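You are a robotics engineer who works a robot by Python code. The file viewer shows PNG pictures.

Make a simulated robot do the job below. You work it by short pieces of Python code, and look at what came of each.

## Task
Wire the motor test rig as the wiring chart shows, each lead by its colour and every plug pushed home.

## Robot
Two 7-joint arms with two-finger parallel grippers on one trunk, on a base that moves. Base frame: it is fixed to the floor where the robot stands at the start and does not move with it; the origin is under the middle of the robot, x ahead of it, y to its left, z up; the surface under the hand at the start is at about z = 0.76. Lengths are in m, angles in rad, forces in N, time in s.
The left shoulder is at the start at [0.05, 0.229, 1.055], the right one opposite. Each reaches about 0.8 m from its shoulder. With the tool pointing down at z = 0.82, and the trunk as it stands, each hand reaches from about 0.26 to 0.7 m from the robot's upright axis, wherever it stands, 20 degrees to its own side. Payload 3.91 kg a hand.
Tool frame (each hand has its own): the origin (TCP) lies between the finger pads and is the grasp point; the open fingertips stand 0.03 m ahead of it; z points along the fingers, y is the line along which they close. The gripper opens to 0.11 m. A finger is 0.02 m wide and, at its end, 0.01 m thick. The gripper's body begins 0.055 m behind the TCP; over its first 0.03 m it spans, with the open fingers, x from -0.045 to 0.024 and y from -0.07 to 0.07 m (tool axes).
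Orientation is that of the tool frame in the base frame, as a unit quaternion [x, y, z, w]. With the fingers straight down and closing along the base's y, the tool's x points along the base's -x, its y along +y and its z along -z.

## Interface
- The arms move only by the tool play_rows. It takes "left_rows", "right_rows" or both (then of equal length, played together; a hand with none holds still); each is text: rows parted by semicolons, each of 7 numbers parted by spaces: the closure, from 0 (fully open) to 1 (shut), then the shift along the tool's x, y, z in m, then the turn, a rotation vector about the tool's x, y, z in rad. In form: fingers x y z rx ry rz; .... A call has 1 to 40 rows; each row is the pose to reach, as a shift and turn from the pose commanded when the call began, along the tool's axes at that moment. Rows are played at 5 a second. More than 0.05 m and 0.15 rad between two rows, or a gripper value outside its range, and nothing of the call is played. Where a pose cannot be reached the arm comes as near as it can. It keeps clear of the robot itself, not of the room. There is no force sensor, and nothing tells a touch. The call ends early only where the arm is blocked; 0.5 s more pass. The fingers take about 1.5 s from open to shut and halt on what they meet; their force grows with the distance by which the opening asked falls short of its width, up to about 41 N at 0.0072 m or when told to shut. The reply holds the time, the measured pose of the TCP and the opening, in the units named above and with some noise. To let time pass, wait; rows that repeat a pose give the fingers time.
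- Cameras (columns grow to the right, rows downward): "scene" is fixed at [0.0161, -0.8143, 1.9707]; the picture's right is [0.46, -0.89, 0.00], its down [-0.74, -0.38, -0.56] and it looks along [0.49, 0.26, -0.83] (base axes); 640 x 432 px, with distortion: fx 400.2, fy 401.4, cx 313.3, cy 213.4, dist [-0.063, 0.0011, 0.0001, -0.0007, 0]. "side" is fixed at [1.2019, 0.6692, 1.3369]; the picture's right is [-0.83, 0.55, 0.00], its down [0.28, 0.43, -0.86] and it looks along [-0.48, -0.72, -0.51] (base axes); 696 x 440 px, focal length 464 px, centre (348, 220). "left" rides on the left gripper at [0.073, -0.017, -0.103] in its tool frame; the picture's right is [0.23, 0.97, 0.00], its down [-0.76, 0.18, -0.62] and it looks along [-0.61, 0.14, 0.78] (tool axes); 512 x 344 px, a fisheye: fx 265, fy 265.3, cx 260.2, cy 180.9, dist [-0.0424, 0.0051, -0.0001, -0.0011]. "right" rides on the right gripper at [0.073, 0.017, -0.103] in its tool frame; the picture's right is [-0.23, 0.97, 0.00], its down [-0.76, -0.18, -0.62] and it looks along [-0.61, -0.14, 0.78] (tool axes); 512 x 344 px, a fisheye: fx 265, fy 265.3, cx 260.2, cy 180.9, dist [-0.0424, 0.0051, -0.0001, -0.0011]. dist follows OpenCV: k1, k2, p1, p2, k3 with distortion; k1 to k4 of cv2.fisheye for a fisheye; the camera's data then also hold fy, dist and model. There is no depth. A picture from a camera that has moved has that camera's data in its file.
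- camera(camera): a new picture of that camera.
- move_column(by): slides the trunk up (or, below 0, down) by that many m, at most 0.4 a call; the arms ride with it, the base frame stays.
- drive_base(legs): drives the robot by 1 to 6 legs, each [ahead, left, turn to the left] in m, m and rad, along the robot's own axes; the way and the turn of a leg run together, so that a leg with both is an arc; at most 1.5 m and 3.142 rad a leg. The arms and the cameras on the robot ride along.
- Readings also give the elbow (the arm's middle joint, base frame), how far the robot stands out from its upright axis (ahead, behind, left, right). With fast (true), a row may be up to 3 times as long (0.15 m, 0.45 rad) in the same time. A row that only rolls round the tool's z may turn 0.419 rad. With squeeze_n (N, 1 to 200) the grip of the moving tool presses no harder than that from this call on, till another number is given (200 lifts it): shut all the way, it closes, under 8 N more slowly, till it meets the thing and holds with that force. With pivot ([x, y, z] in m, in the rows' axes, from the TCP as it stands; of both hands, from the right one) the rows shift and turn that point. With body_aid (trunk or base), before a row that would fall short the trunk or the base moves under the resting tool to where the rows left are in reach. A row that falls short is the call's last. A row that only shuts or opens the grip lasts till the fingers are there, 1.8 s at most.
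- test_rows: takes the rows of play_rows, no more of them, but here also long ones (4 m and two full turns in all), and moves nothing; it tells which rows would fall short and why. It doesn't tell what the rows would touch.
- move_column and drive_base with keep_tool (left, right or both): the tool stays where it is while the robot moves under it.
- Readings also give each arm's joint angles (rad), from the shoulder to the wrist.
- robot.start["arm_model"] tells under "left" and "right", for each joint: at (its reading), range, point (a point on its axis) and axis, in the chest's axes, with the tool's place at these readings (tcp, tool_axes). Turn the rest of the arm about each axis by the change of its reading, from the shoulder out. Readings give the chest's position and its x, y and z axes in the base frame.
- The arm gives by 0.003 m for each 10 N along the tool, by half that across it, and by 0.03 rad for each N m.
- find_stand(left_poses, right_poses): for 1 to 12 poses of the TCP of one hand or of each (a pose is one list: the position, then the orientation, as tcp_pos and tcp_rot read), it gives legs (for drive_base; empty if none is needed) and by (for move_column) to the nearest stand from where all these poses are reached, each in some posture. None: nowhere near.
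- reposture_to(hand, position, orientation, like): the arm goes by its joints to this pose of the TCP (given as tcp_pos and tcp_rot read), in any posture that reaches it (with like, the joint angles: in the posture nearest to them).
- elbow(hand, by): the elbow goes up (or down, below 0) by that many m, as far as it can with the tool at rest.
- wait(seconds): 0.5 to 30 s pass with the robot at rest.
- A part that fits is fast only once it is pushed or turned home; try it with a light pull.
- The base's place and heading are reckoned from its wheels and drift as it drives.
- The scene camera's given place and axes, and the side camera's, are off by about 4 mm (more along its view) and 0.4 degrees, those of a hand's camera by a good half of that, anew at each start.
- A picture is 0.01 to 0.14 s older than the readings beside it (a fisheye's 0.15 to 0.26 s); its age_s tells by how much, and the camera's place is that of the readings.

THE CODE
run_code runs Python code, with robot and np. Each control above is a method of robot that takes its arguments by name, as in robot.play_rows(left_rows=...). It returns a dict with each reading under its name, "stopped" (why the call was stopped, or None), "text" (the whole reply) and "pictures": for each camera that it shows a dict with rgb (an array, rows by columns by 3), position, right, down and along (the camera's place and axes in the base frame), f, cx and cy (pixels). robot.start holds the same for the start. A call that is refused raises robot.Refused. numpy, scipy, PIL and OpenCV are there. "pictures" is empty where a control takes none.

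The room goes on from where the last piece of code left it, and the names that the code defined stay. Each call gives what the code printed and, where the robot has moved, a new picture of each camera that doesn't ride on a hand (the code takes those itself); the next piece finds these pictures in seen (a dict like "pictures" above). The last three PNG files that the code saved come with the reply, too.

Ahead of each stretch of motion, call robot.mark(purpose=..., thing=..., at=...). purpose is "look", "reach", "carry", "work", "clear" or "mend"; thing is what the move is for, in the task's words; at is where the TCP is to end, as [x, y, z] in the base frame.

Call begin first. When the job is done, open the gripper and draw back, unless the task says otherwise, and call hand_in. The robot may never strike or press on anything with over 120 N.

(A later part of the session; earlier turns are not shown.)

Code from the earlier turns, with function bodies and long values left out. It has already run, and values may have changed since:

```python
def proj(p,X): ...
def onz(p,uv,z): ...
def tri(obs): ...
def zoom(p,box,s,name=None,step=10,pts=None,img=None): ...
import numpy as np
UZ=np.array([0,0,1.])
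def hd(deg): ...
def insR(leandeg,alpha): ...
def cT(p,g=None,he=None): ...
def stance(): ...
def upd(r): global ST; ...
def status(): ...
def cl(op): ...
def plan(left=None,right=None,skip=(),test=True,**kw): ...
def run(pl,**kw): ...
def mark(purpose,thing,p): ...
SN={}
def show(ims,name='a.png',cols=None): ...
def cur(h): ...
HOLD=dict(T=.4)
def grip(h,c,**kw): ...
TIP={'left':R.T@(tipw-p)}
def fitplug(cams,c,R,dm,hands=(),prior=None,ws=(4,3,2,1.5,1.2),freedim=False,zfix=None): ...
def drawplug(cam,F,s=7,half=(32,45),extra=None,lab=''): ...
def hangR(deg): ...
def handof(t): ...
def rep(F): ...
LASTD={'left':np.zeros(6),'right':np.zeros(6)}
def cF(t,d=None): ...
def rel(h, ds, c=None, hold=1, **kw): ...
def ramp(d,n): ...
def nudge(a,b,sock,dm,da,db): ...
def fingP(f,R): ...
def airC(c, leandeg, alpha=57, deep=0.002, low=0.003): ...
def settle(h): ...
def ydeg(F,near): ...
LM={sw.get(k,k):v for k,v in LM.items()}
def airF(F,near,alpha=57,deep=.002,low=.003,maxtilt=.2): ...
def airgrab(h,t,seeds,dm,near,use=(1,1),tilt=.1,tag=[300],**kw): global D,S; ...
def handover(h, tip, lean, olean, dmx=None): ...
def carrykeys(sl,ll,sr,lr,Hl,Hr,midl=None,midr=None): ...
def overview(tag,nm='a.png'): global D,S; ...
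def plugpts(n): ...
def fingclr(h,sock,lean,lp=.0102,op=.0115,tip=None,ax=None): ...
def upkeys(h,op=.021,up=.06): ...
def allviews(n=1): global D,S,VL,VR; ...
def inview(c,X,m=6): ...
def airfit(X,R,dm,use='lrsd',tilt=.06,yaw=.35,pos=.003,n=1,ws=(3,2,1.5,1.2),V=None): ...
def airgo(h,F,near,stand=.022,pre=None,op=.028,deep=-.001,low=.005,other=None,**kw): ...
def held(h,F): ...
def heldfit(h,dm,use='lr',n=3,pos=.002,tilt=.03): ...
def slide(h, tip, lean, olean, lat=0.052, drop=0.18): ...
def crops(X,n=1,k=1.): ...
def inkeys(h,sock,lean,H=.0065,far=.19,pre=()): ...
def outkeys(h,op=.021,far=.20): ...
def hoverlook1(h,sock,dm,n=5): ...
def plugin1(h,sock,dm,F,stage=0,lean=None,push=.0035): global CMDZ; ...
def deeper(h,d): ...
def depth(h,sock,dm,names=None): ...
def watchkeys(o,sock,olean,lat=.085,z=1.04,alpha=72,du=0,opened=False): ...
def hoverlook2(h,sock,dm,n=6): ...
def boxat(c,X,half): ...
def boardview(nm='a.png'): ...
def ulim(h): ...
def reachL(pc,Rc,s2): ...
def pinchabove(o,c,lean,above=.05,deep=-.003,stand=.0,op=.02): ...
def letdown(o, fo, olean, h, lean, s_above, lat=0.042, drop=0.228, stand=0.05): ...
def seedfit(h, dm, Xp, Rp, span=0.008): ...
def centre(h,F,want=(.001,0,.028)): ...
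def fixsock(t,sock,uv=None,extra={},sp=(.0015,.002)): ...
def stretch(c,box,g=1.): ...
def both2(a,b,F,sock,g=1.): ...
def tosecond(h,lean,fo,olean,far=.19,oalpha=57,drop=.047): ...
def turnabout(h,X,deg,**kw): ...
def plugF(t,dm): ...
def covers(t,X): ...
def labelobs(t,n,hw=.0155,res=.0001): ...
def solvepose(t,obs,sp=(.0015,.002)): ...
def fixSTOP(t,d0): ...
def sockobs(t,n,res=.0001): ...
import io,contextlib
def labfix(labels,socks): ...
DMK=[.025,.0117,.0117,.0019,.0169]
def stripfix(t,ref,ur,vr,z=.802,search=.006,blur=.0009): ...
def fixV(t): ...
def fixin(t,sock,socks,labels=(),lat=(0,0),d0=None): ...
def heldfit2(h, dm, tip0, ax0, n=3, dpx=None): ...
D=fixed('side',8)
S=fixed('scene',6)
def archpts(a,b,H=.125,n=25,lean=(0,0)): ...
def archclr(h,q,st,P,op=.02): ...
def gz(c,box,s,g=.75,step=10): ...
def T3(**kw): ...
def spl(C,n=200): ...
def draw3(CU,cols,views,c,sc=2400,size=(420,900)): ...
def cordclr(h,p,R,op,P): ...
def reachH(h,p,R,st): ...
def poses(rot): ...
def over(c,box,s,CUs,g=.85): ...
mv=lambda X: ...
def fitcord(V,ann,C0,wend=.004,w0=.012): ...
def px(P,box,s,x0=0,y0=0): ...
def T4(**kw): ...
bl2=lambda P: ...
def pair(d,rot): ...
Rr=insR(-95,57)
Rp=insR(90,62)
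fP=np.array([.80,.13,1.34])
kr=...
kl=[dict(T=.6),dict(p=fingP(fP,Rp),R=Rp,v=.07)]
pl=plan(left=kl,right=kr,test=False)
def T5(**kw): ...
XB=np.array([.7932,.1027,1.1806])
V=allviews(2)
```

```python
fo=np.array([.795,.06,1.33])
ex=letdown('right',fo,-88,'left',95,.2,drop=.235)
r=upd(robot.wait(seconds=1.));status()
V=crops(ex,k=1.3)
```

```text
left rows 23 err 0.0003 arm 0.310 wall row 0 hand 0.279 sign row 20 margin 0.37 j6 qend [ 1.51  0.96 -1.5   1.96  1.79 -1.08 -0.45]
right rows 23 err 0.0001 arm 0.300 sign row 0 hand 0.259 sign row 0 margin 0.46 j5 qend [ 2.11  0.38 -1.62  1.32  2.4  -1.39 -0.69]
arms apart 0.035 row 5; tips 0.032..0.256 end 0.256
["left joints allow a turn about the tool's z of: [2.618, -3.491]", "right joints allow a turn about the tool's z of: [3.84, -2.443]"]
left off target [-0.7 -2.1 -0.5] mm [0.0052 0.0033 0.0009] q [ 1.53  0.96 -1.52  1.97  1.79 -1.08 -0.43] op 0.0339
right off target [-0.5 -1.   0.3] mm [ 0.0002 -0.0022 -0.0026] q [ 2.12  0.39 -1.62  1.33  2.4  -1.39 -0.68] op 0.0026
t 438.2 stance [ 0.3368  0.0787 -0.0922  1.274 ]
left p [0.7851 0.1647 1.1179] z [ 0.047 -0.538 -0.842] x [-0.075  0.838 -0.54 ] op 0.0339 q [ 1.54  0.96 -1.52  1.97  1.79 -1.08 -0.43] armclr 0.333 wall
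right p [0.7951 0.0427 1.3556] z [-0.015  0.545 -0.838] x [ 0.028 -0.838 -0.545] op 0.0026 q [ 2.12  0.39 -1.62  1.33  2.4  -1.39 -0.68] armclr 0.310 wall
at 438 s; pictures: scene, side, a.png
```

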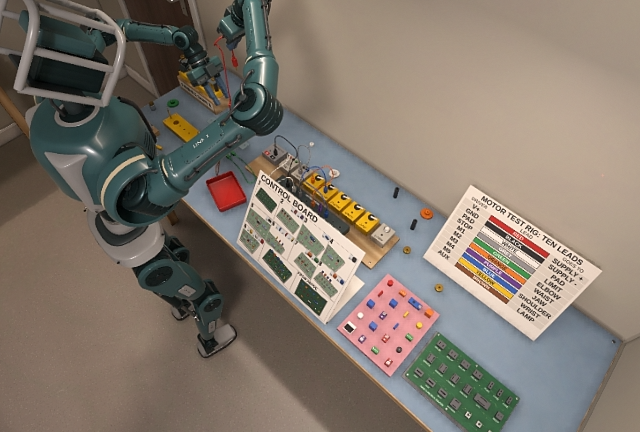

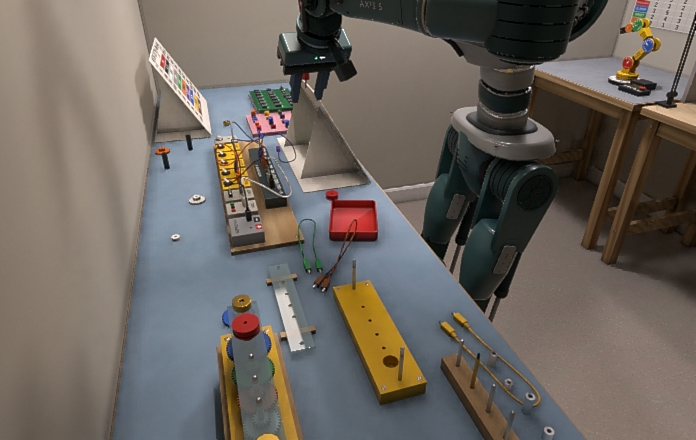

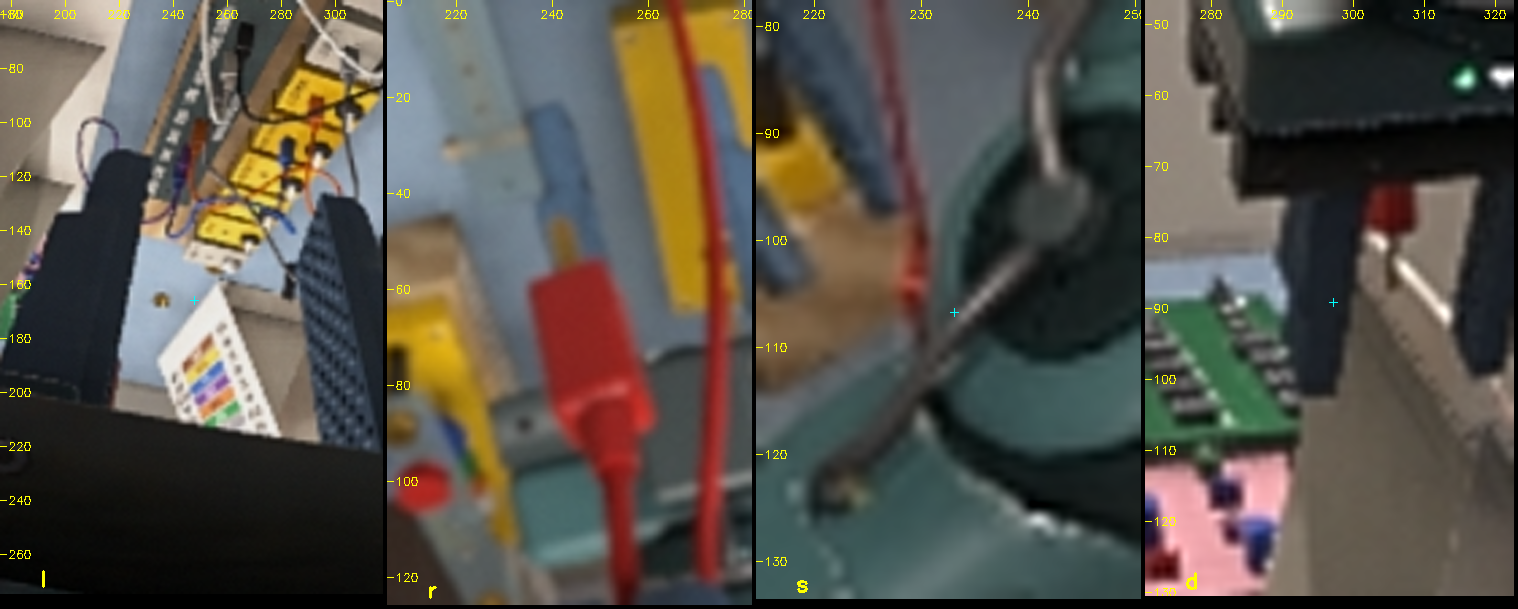

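```python
X=T5(d=(305.4,71.8),s=(229.2,107.5));X=T5(d=(305.4,71.8),s=(229.2,107.5),l=(211,197))
show([over(V['l'],(190,150,260,220),8,{}),zoom(V['r'],(200,0,330,225),3,None,20,proj(V['r'],X)),over(V['s'],(205,25,245,120),7,{})])
```

```text
[0.7672 0.0821 1.1204] [[1.1, 0.3], [0.6, -0.4]]
[0.7687 0.0839 1.1195] [[0.5, 1.0], [0.6, -0.7], [-2.5, 0.4]]
at 438 s; pictures: a.png
```

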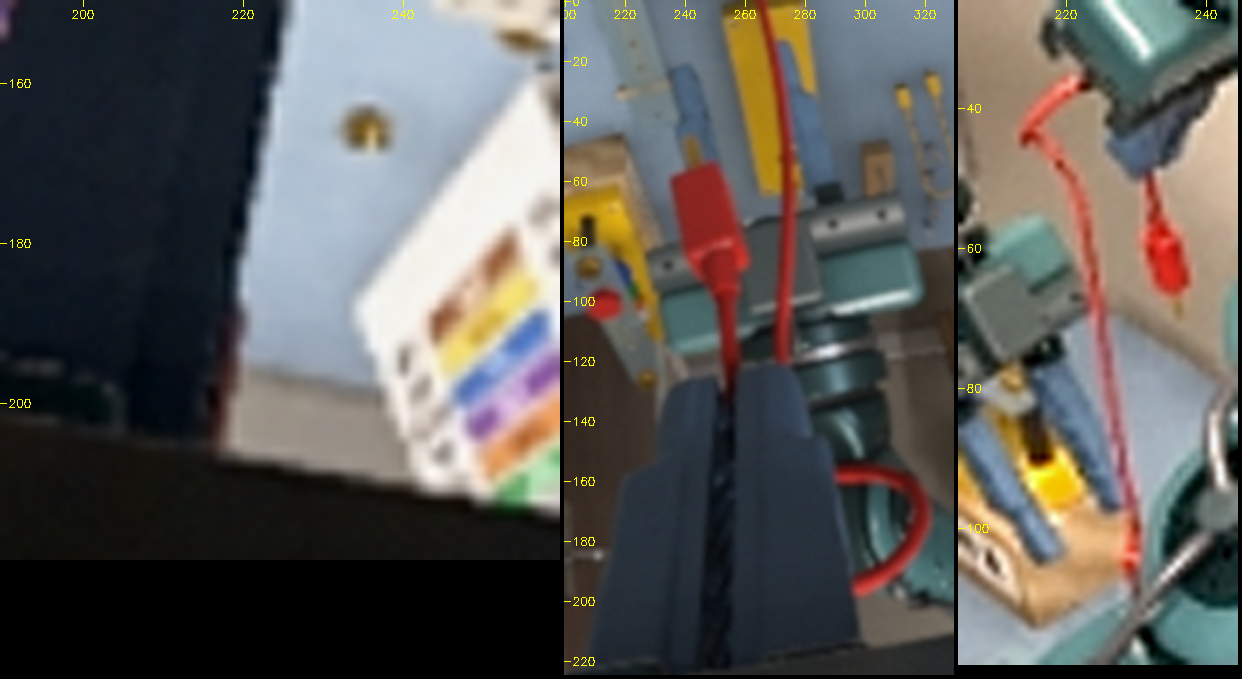

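```python
X=np.array([.7685,.0835,1.12]);pa,Ra=airC(X,95,deep=.0,low=.005)
pl=plan(left=[dict(p=pa+hd(95)*.032,R=Ra,v=.07),HOLD],test=False);assert pl['left']['ck']['err']<.002
mark('reach','red lead, hanging plug',pa);run(pl)
V=crops(X,n=3,k=1.)
```

```text
left rows 9 err 0.0003 arm 0.333 wall row 0 hand 0.252 sign row 6 margin 0.48 j4 qend [ 1.59  0.89 -1.5   2.03  1.77 -1.08 -0.28]
arms apart 0.137 row 6; tips 0.223..0.256 end 0.223
["left joints allow a turn about the tool's z of: [2.618, -3.316]"]
left off target [-2.2  1.   1.8] mm [0.0058 0.0019 0.0013] q [ 1.59  0.89 -1.49  2.04  1.77 -1.1  -0.27] op 0.0339
at 440 s; pictures: scene, side, a.png
```

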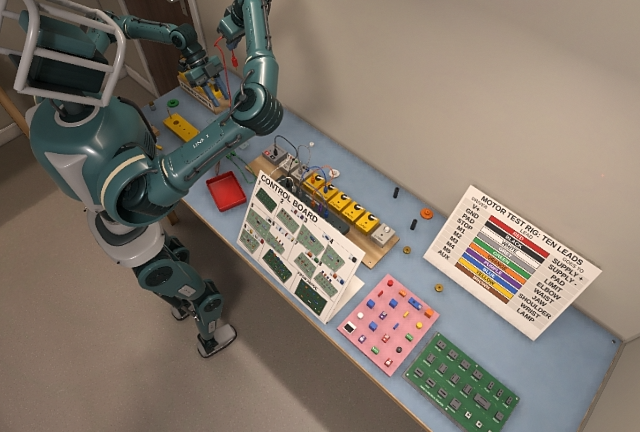

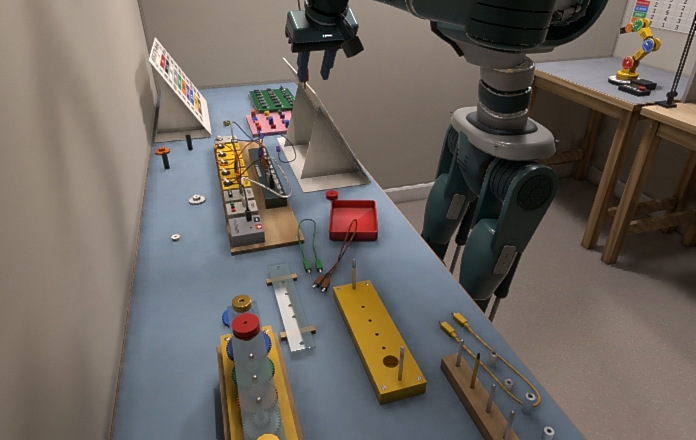

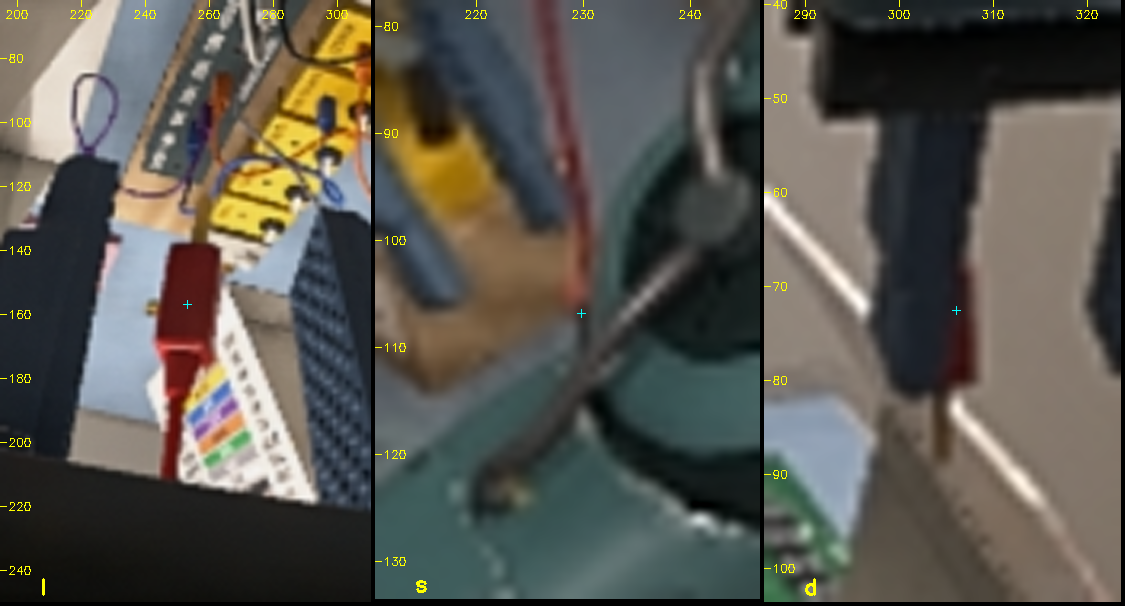

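```python
F=airfit(X,hangR(95),DMK,'ld',V=V,pos=.004)
print(ydeg(F,100))
```

```text
c [0.7704 0.0758 1.1164] tip [0.7697 0.0746 1.0871] ax [-0.021 -0.04  -0.999] y [-0.076  0.996 -0.038] sd [0.12 0.59 0.32] [0.015 0.009 0.019] dm [25.  11.7 11.7  1.9 16.9] rms 0.25 n 20
{'l': 13, 'd': 7}
94.3464644565511
at 440 s; pictures: a.png
```

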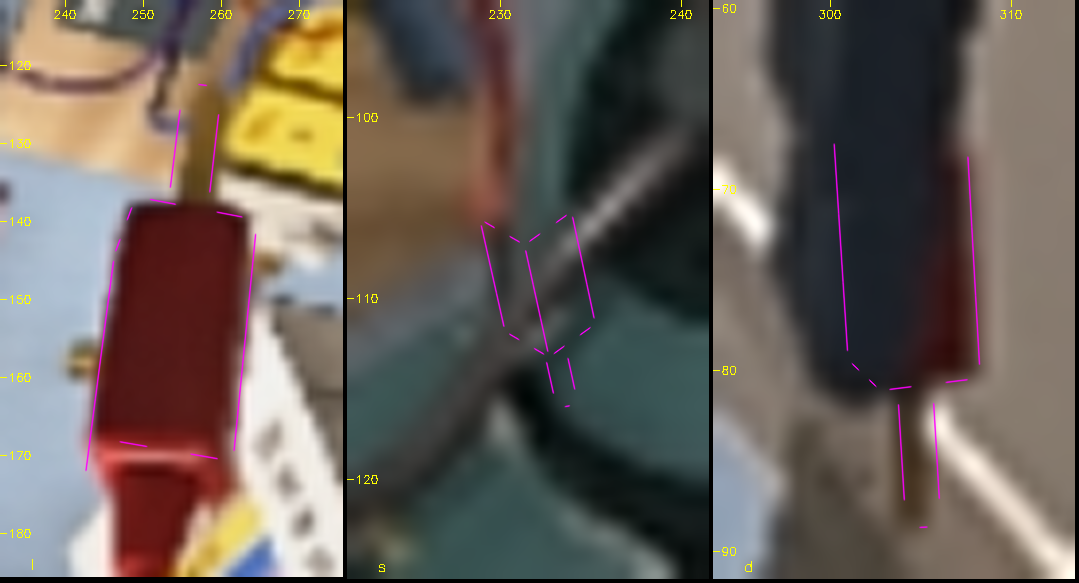

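```python
hs=[handof(VL),handof(VR)];ims=[]
for y0 in(95,108,120):
    F_=fitplug([V['l']],np.array([.770,.079,1.118]),hangR(y0),DMK,hs,prior=[.004]*3+[.06,.06,.1],ws=(3,2,1.5,1.2));rep(F_);print(ydeg(F_,100))
    ims.append(drawplug(stretch(V['l'],(235,115,275,190),.7),F_,9,(20,36)))
ims.append(zoom(stretch(V['l'],(235,115,275,190),.6),(233,119,273,191),9,None,10));show(ims)
```

```text
c [0.7692 0.0816 1.1193] tip [0.769  0.0795 1.09  ] ax [-0.007 -0.071 -0.997] y [-0.122  0.99  -0.069] sd [0.47 2.29 1.17] [0.021 0.009 0.022] dm [25.  11.7 11.7  1.9 16.9] rms 0.31 n 15
97.04894475800513
c [0.7702 0.0785 1.1176] tip [0.77   0.077  1.0882] ax [-0.007 -0.049 -0.999] y [-0.356  0.933 -0.044] sd [0.45 2.11 1.1 ] [0.021 0.009 0.023] dm [25.  11.7 11.7  1.9 16.9] rms 0.22 n 15
110.88789761916502
c [0.7704 0.0778 1.1172] tip [0.7701 0.0766 1.0879] ax [-0.008 -0.042 -0.999] y [-0.369  0.929 -0.036] sd [0.44 2.08 1.08] [0.021 0.009 0.023] dm [25.  11.7 11.7  1.9 16.9] rms 0.22 n 15
111.65487231386514
at 440 s; pictures: a.png
```

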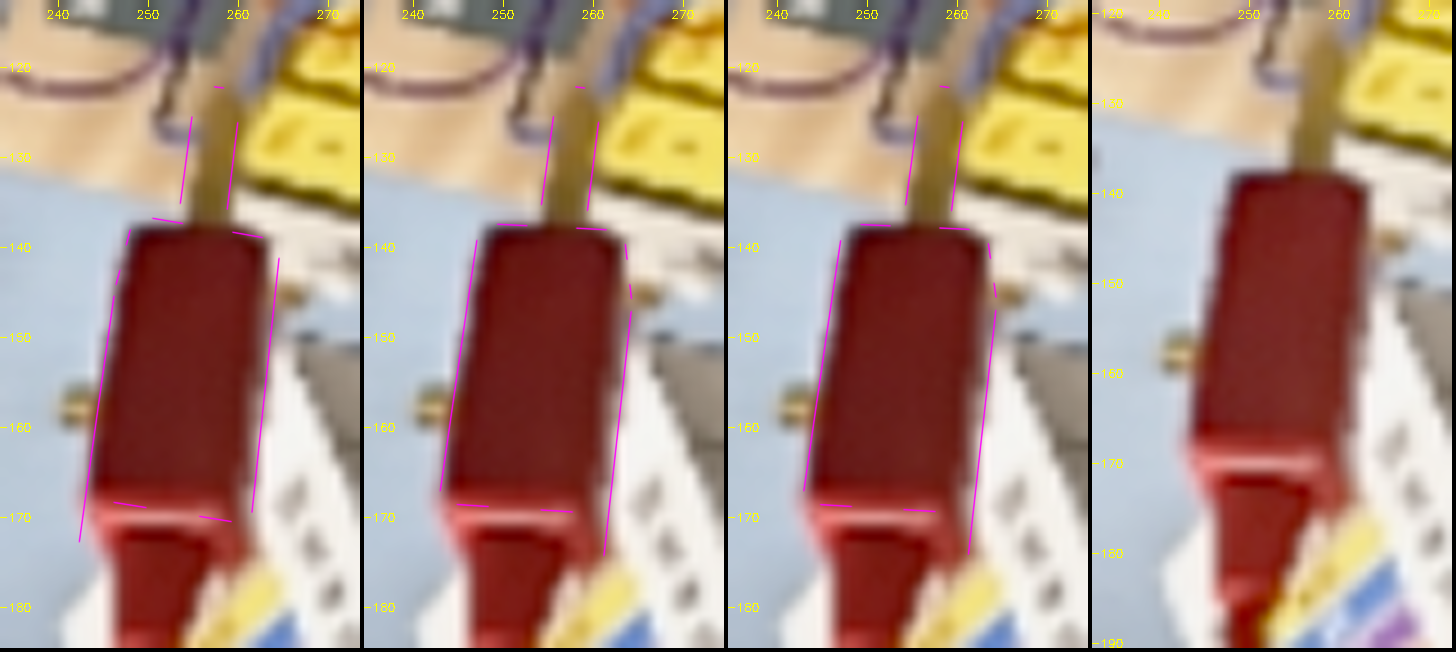

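```python
F=F_
airgo('left',F,105,stand=.016,deep=.001,low=.005)
V=allviews(3);Xs=seedfit('left',DMK,F['c'],F['R'])
F2=airfit(Xs,F['R'],DMK,'l',V=V,pos=.004,yaw=.15);held('left',F2)
```

```text
lean 111.7
left rows 9 err 0.0000 arm 0.347 sign row 6 hand 0.212 sign row 6 margin 0.39 j4 qend [ 1.63  0.78 -1.55  2.1   1.5  -1.04  0.26]
arms apart 0.105 row 6; tips 0.218..0.222 end 0.218
["left joints allow a turn about the tool's z of: [3.142, -2.793]"]
left off target [ 1.5 -0.5 -0.9] mm [-0.0052  0.0034 -0.0011] q [ 1.64  0.78 -1.56  2.09  1.51 -1.03  0.25] op 0.0282
want centre [-0.002  -0.      0.0288]
c [0.7715 0.0772 1.116 ] tip [0.7714 0.0764 1.0866] ax [-0.004 -0.028 -1.   ] y [-0.41   0.912 -0.024] sd [0.75 1.38 0.96] [0.017 0.006 0.018] dm [25.  11.7 11.7  1.9 16.9] rms 0.10 n 15
{'l': 15}
left TIP [ 0.0138 -0.0006  0.0541] AX [ 0.527 -0.009  0.85 ] centre [-0.0017 -0.0003  0.0291]
at 442 s; pictures: scene, side, a.png
```

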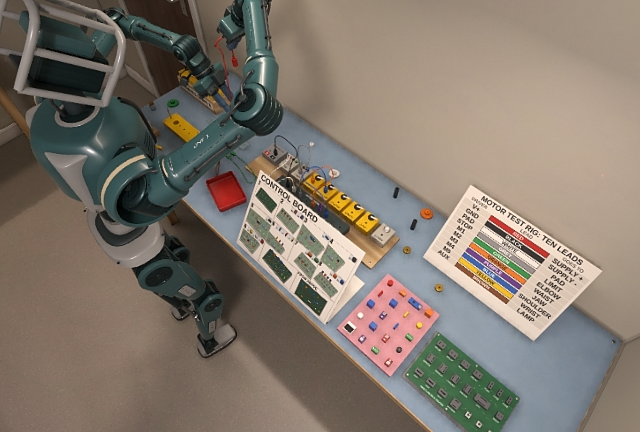

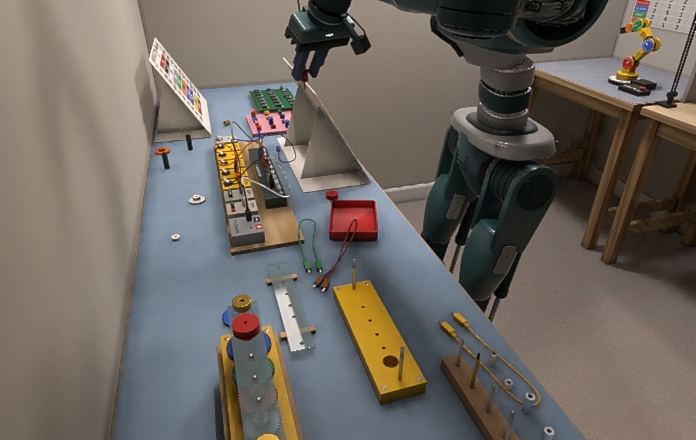

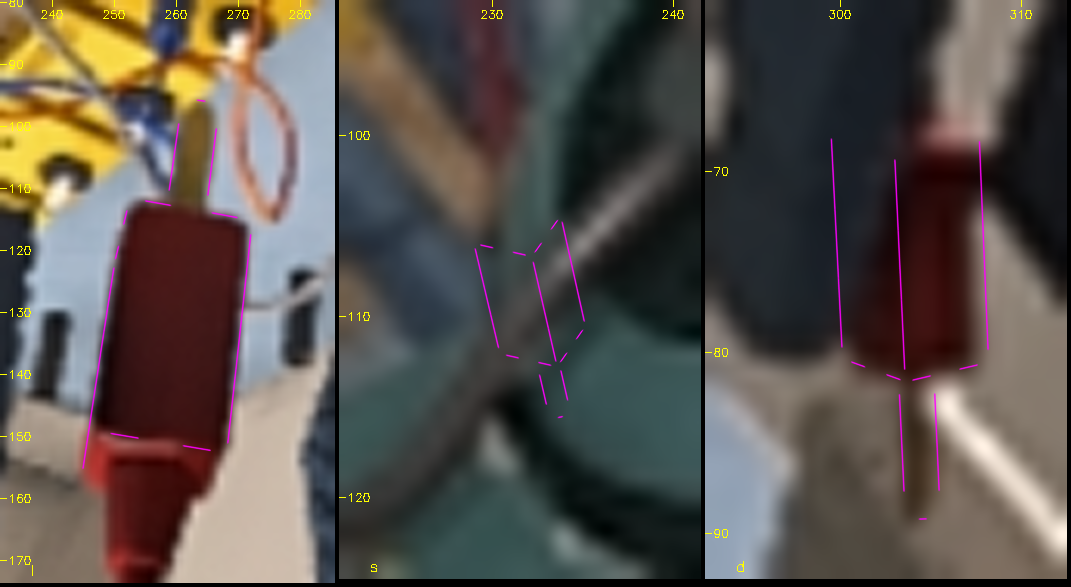

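```python
grip('left',1.0);settle('left')
F=heldfit('left',DMK,use='l',pos=.0015,tilt=.02)
V=dict(l=cT(VL),r=cT(VR),s=S,d=D)
print(fingclr('left','V+',100,lp=DMK[4]))
show([zoom(V['l'],(150,0,350,130),4,None,20,proj(V['l'],LM['V+'])),zoom(S,(255,140,320,205),8,None,10,proj(S,LM['V+'])),zoom(D,(230,150,300,215),8,None,10,proj(D,LM['V+']))],'b.png')
```

```text
left opening 0.0106 t 442.9
c [0.7719 0.0769 1.1156] tip [0.7723 0.0761 1.0862] ax [ 0.013 -0.025 -1.   ] y [ 0.369 -0.929  0.028] sd [0.57 0.91 0.65] [0.012 0.01  0.01 ] dm [25.  11.7 11.7  1.9 16.9] rms 0.11 n 10
{'l': 10}
left TIP [0.0137 0.0002 0.055 ] AX [0.523 0.007 0.852] centre [-0.0017 -0.0001  0.0299]
(9, None, 0)
at 443 s; pictures: scene, side, a.png, b.png
```

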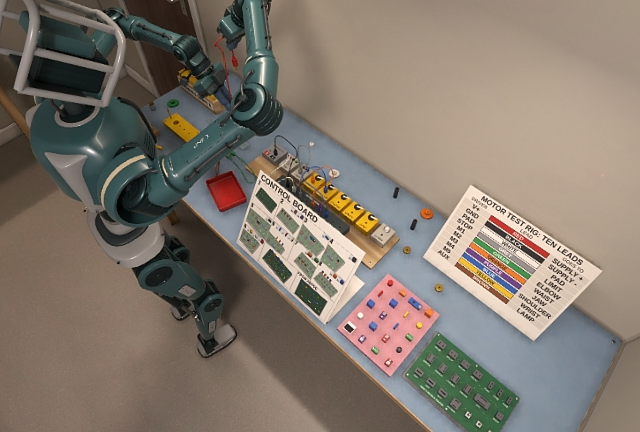

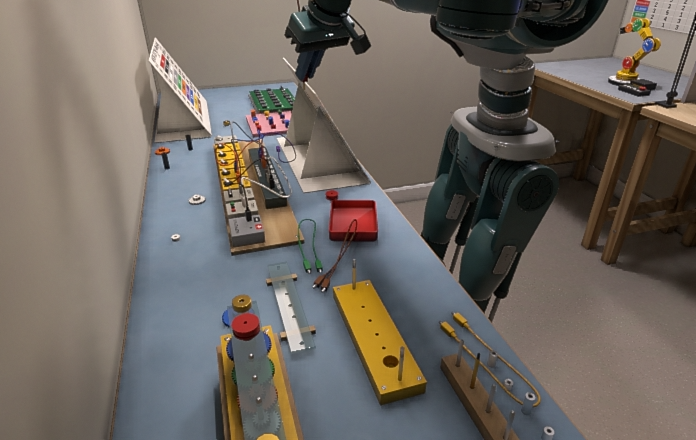

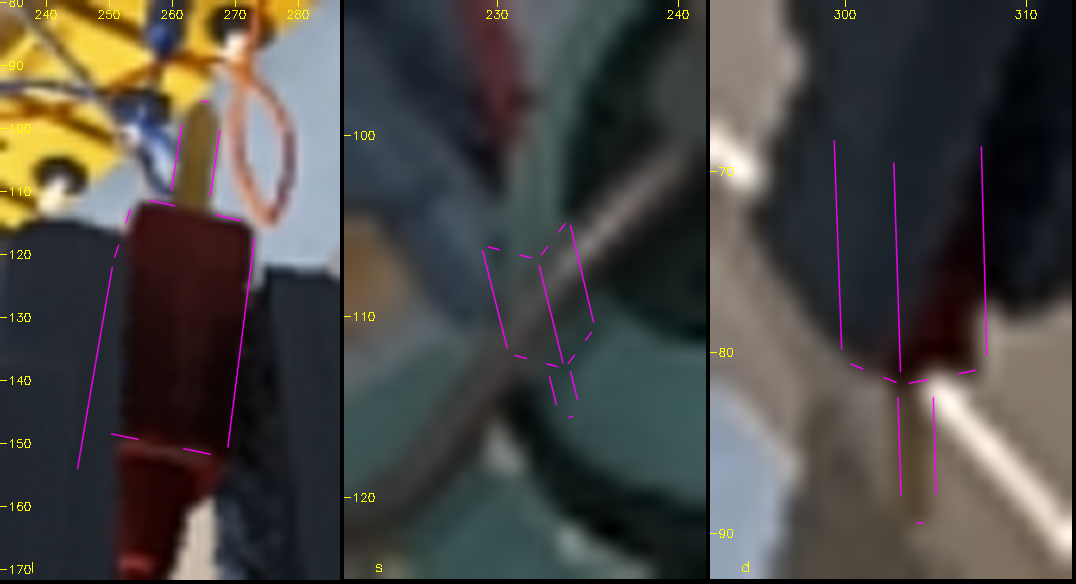

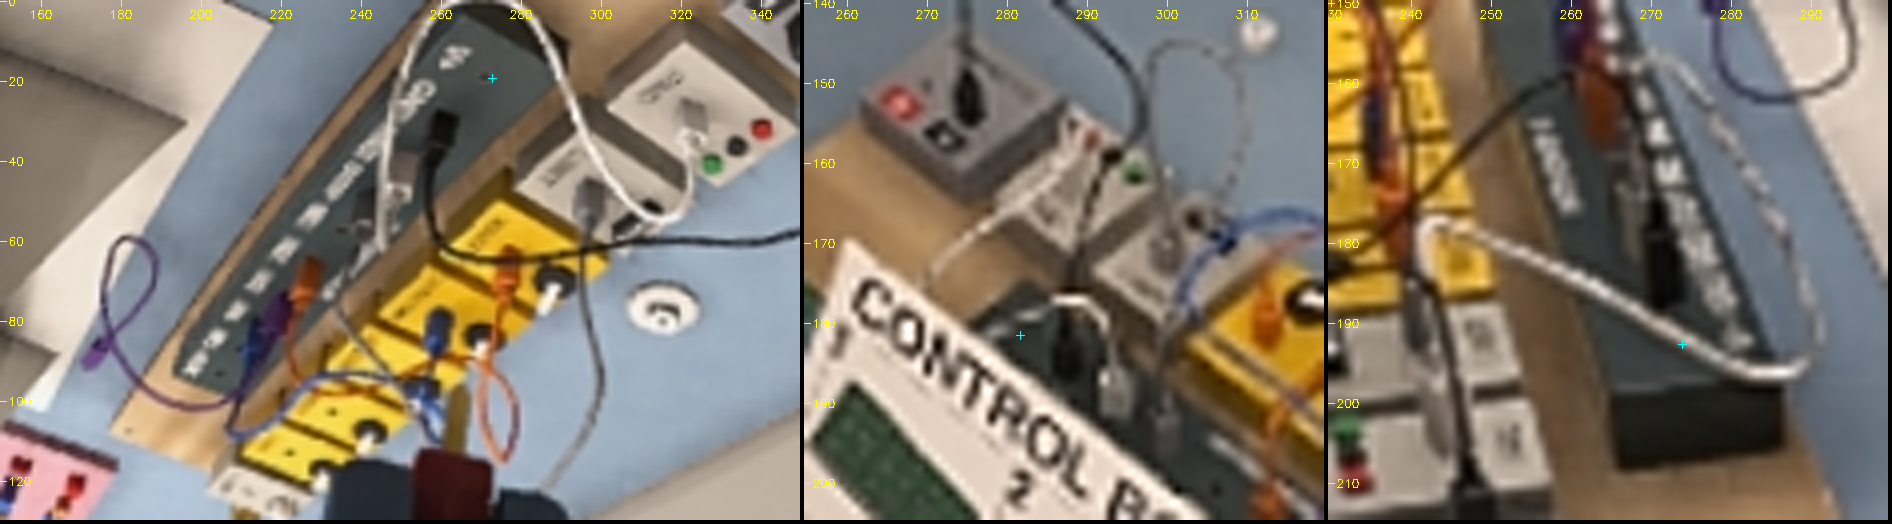

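```python
settle('left')
for lean in(105,118):
    k,Ri=inkeys('left','V+',lean,far=.17)
    Ro=insR(-95,75);fo=np.array([.852,-.115,1.06])
    kr=[dict(p=fingP((.82,-.04,1.21),insR(-92,65)),R=insR(-92,65),v=.13),dict(p=fingP(fo,Ro),R=Ro,v=.09)]
    pl=plan(left=k,right=kr,skip=('driver',))
    q=np.array(pl['left']['ck']['Q'])[-1];print('black',archclr('left',q,stance(),archpts('GND','sup-',.1,lean=(.04,0))))
```

```text
left rows 20 err 0.0001 arm 0.137 sign row 16 hand 0.062 mods row 17 margin 0.43 j4 qend [ 1.15  0.18 -1.76  1.19  1.34 -0.64 -0.15]
right rows 20 err 0.0000 arm 0.221 sign row 17 hand 0.126 sign row 18 margin 0.46 j5 qend [ 1.82  0.62 -1.96  1.45  2.01 -1.18 -0.86]
arms apart 0.106 row 0; tips 0.219..0.262 end 0.234
test: every row is in reach
black (0.102, 0.023)
left rows 20 err 0.0001 arm 0.118 sign row 16 hand 0.059 sign row 17 margin 0.42 j4 qend [ 1.16  0.17 -1.81  1.28  1.05 -0.65  0.35]
right rows 20 err 0.0000 arm 0.221 sign row 17 hand 0.126 sign row 18 margin 0.46 j5 qend [ 1.82  0.62 -1.96  1.45  2.01 -1.18 -0.86]
arms apart 0.106 row 0; tips 0.219..0.262 end 0.234
test: every row is in reach
black (0.117, 0.038)
at 443 s; pictures: scene, side
```

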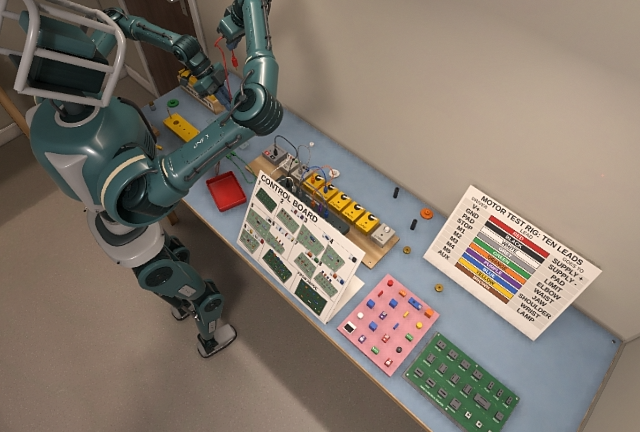

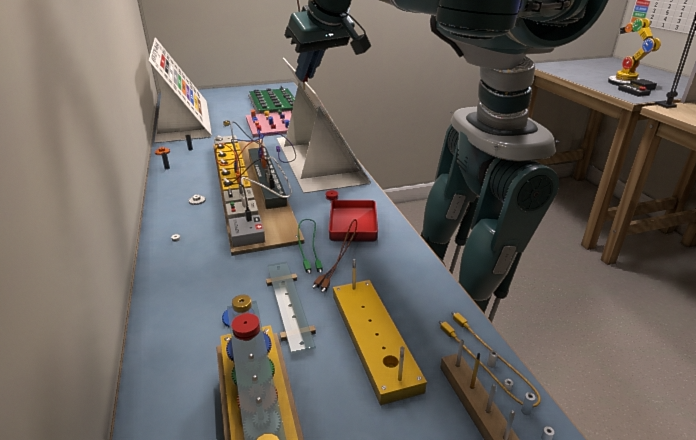

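```python
k,Ri=inkeys('left','V+',112,far=.17)
pl=plan(left=k,right=kr,skip=('driver',),test=False);assert max(pl[x]['ck']['err'] for x in pl)<.002
mark('carry','red lead, first plug to V+',k[-2]['p']);run(pl)
a,b,F=hoverlook2('left','V+',DMK)
```

```text
left rows 20 err 0.0001 arm 0.127 sign row 16 hand 0.063 mods row 17 margin 0.42 j4 qend [ 1.16  0.18 -1.79  1.24  1.18 -0.63  0.13]
right rows 20 err 0.0000 arm 0.221 sign row 17 hand 0.126 sign row 18 margin 0.46 j5 qend [ 1.82  0.62 -1.96  1.45  2.01 -1.18 -0.86]
arms apart 0.106 row 0; tips 0.219..0.262 end 0.234
["left joints allow a turn about the tool's z of: [3.316, -3.491]", "right joints allow a turn about the tool's z of: [4.189, -2.094]"]
left off target [ 2.5  0.7 -0.5] mm [-0.0026 -0.0032  0.0008] q [ 1.14  0.18 -1.77  1.24  1.17 -0.64  0.12] op 0.0106
right off target [-0.1 -0.1 -3.2] mm [ 0.0014 -0.0029  0.0058] q [ 1.81  0.62 -1.95  1.46  2.   -1.18 -0.87] op 0.0026
L474 fix [0. 0. 0. 0. 0. 0.] {}
L474 socket seen - marked px [-2.79 -0.34] pk 14 at [262.  88.]
R474 fix [0. 0. 0. 0. 0. 0.] {}
R474 socket seen - marked px [-3.38  4.12] pk 5 at [274.  45.]
tip-socket mm [2.68 0.61 6.04] ax [ 0.003 -0.003 -1.   ] arm clr [0.129, 0.218]
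at 447 s; pictures: scene, side, a.png, b.png
```

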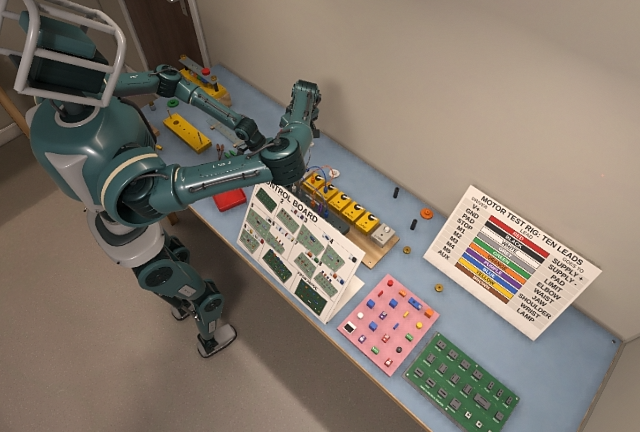

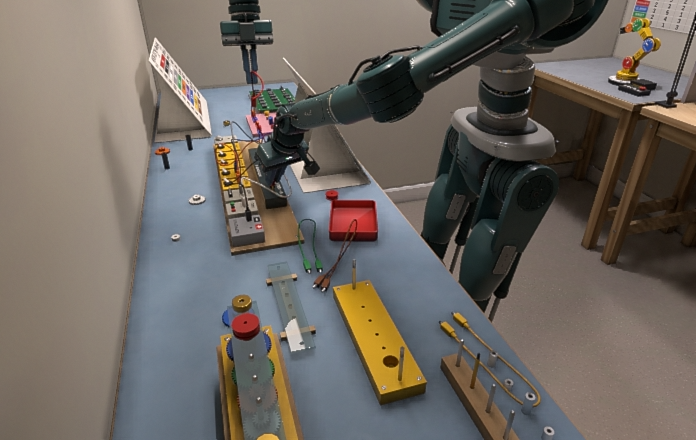

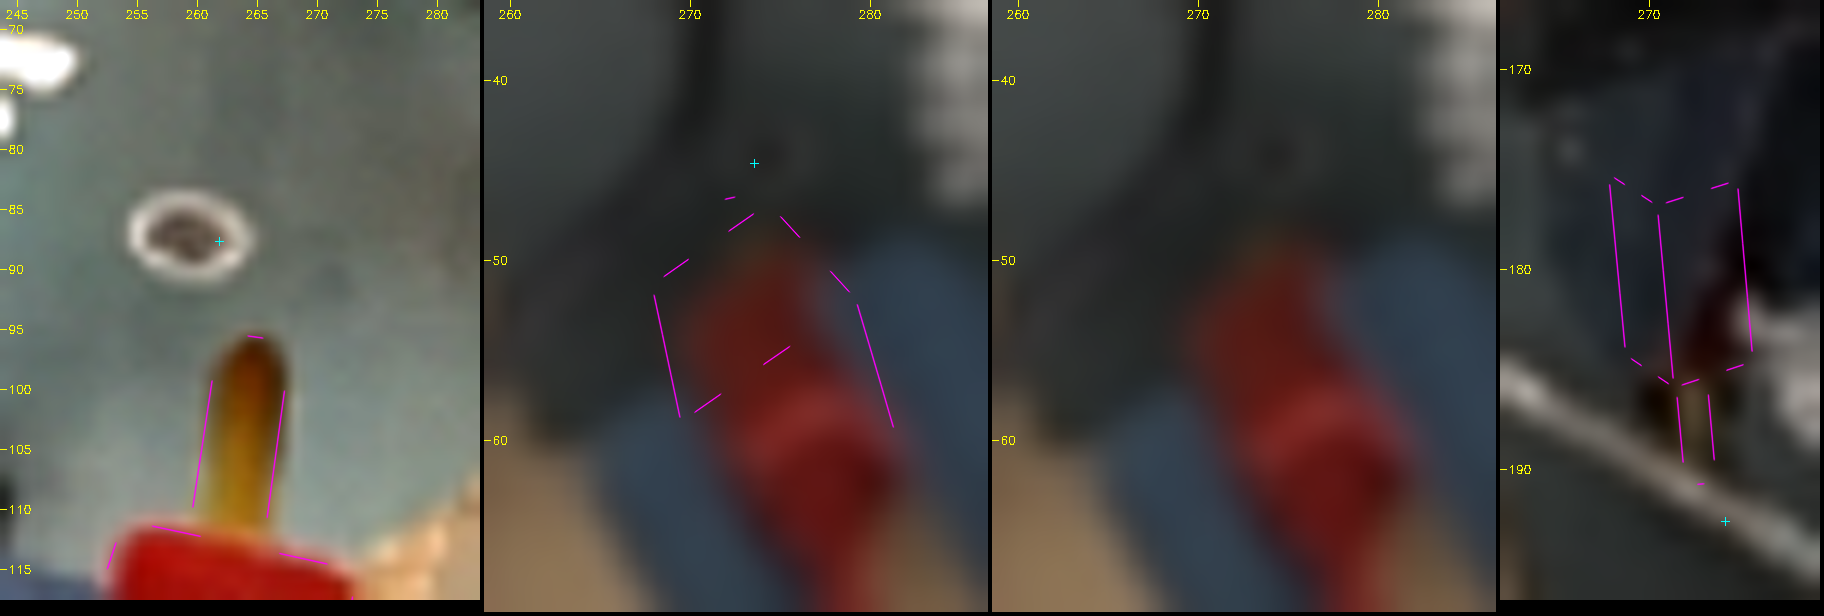

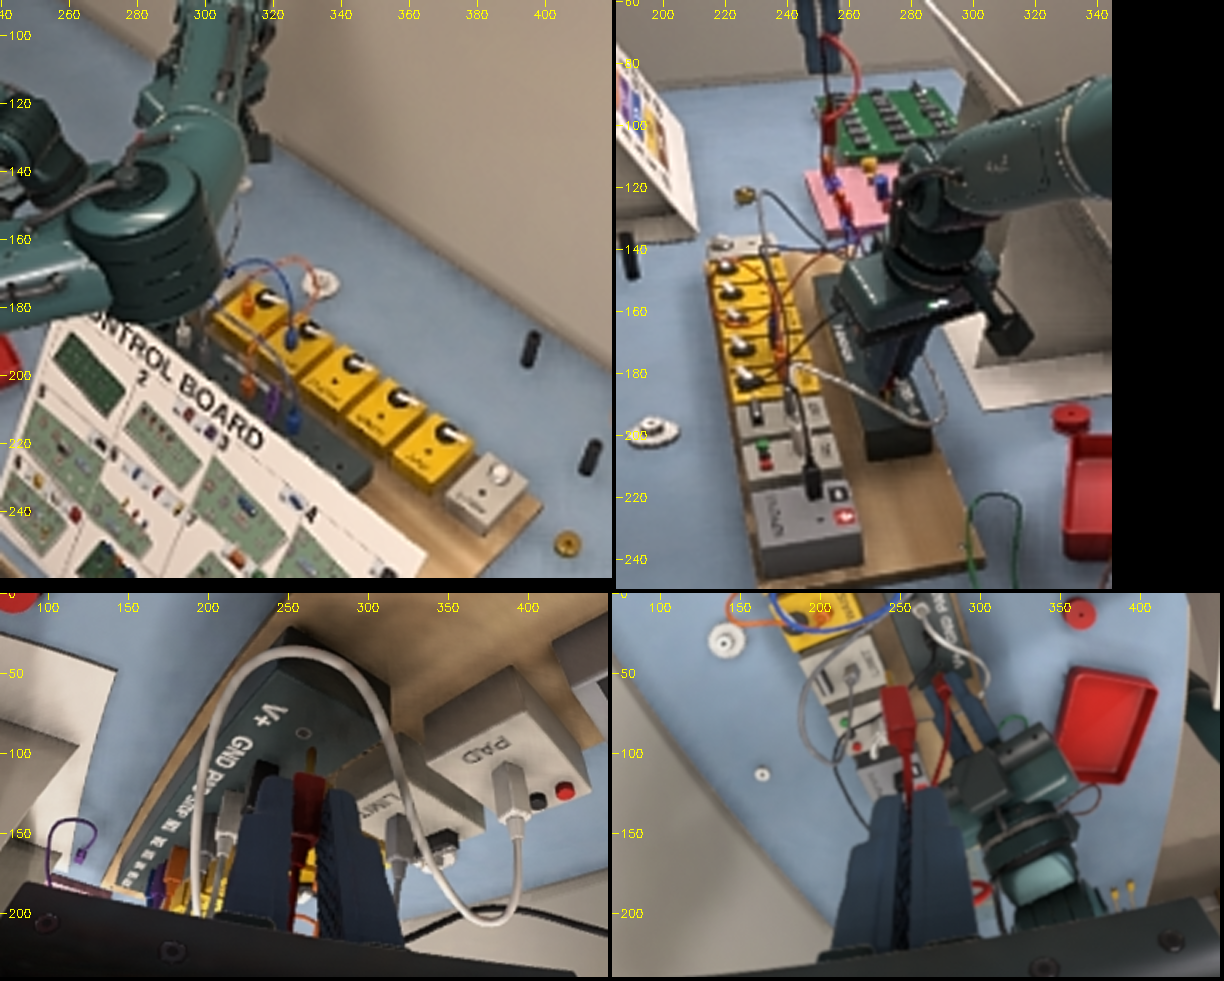

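```python
fixsock(a,'V+',(259.3,87.4))
for it in range(2): solvepose(a,[sockobs(a,'V+'),(*labelobs(a,'V+',hw=.012),.3),(*labelobs(a,'GND'),.3)])
fixsock(b,'V+',(274.3,44.1))
F=plugF(a,DMK);both2(a,b,F,'V+',.8)
```

```text
L474 [ 1.5  0.9 -0.1  0.1 -0.2  0.1] {'V+': [0.0, 0.0]}
L474 V+ socket off mm [-0.02  0.01]
L474 V+ label off mm [0.7 0.4] size 7.8 15.0
L474 GND label off mm [-1.05  0.75] size 11.5 26.5
L474 [ 1.4  1.   0.2 -0.7  0.3  2.7] [[0.1, -0.11], [-1.12, -0.3], [0.93, 0.8]]
L474 V+ socket off mm [ 0.01 -0.13]
L474 V+ label off mm [0.7 0.2] size 7.8 15.0
L474 GND label off mm [-1.    0.45] size 11.6 26.7
L474 [ 1.4  1.   0.1 -0.8  0.3  2.8] [[0.1, -0.11], [-1.13, -0.31], [0.96, 0.82]]
R474 [ 1.1  0.3  0.2  0.2 -0.5 -0.1] {'V+': [-0.01, 0.0]}
tip-socket [4.13 1.59 6.2 ]
at 447 s; pictures: a.png
```

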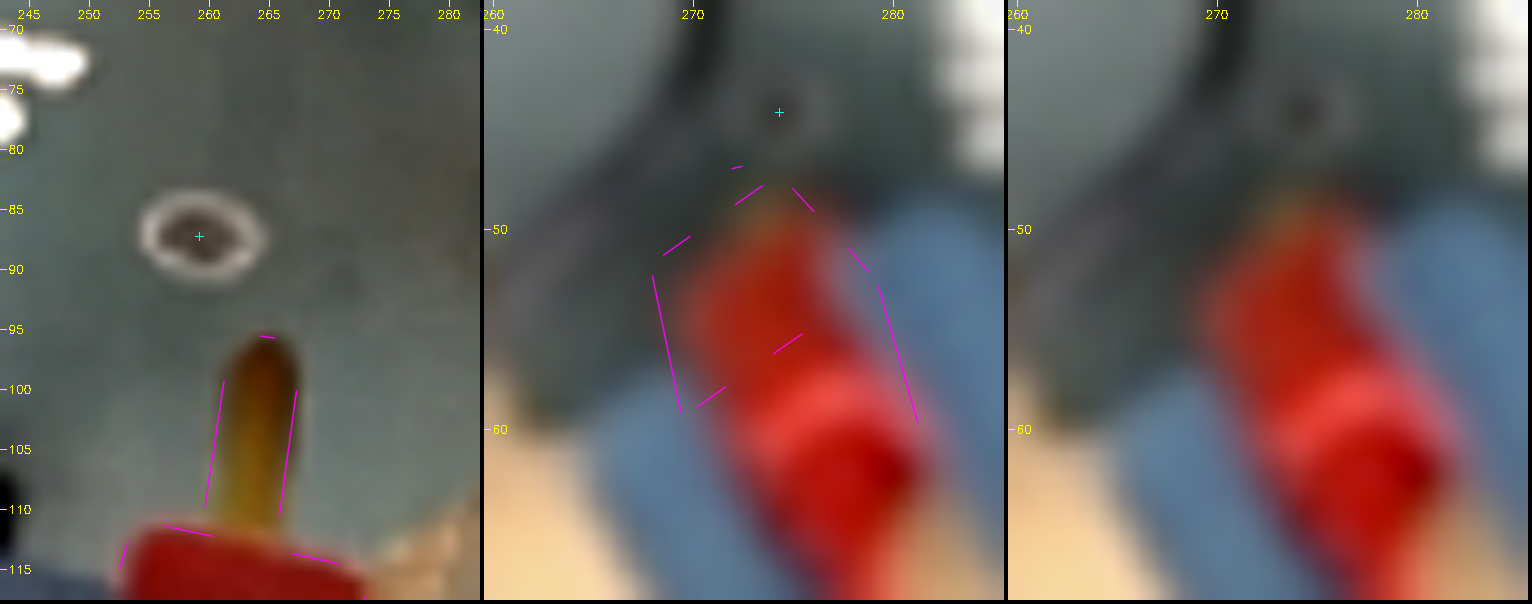

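```python
T0=TIP['left'].copy();F=nudge(a,b,'V+',DMK,np.array([0,0]),np.array([.7,1.1]));print(TIP['left'],T0);both2(a,b,F,'V+',.8)
```

```text
shift [-0.63  1.42  1.15] [array([0.24, 0.1 ]), array([ 0.08, -0.07])] tip-socket [3.5  3.01 7.35]
[ 0.0144 -0.      0.0532] [0.0137 0.     0.055 ]
tip-socket [3.5  3.01 7.35]
at 447 s; pictures: a.png
```

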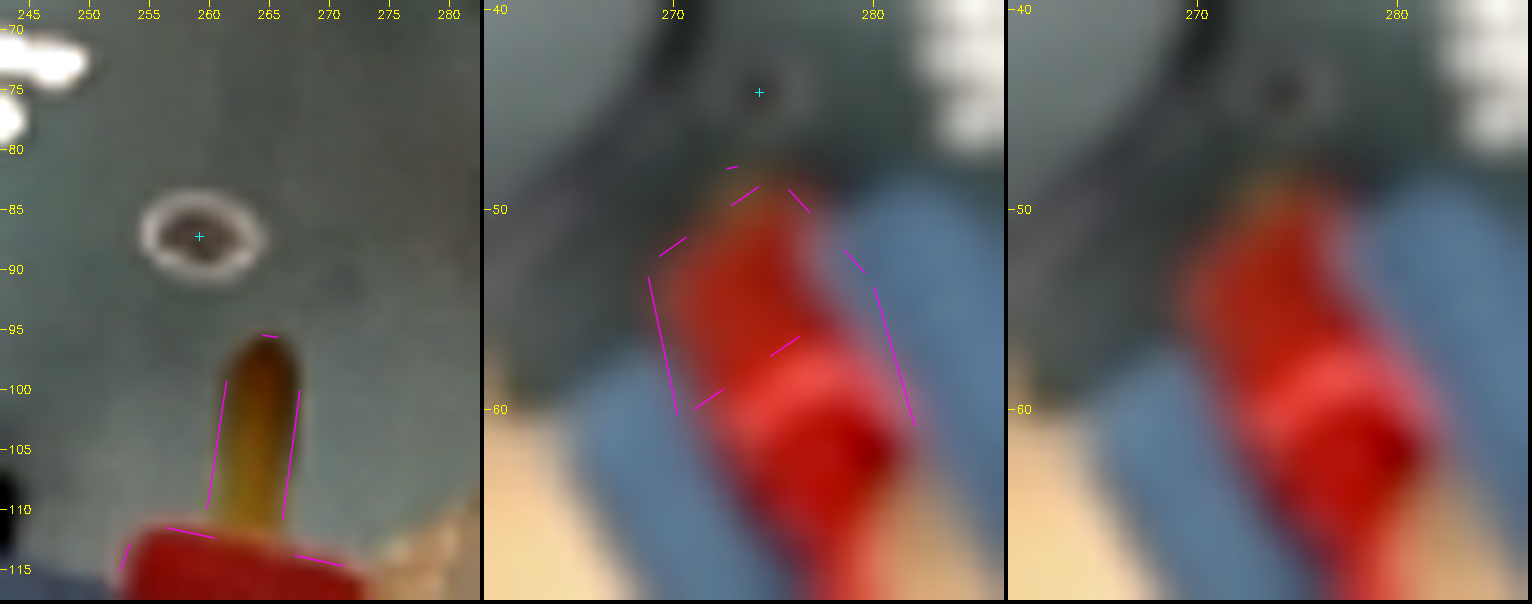

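```python
deeper('left',.0003);F=plugF(a,DMK);e=F['tip']-LM['V+']
mark('work','red lead, first plug into V+',cur('left')[0]-e-UZ*DMK[4])
rel('left',ramp(-e+UZ*.003,3),hold=1)
def fV(t):
    SN[t]['dp']=LASTD['left'].copy()
    for it in range(2):
        with contextlib.redirect_stdout(io.StringIO()) as o:
            ob=[(*labelobs(t,'V+',hw=.012),.3)]
        ob=[(ob[0][0]+LOFF,ob[0][1],.2)]
        solvepose(t,ob)
X_,uv_=labelobs(a,'V+',hw=.012)[:2];LOFF=onz(cF(a),uv_,X_[2])-X_;print(LOFF)
V=allviews(5);a,b=VL,VR;SN[a]['hands']=SN[b]['hands']=[handof(VL),handof(VR)];fV(a);SN[b]['dp']=LASTD['right'].copy()
F=plugF(a,DMK);both2(a,b,F,'V+',.8)
```

```text
left moved [-4.5 -2.8 -3.5] asked [-3.6 -2.8 -4.2] op 0.0106 t 447.9
L474 V+ label off mm [0.7 0.2] size 7.8 15.0
[0.0007 0.0002 0.    ]
L475 [ 2.3  1.1 -0.1  0.1 -0.2  0. ] [[0.03, 0.0]]
L475 [ 2.3  1.1 -0.1  0.1 -0.2  0. ] [[0.03, 0.0]]
tip-socket [-0.02  0.22  3.4 ]
at 448 s; pictures: scene, side, a.png
```

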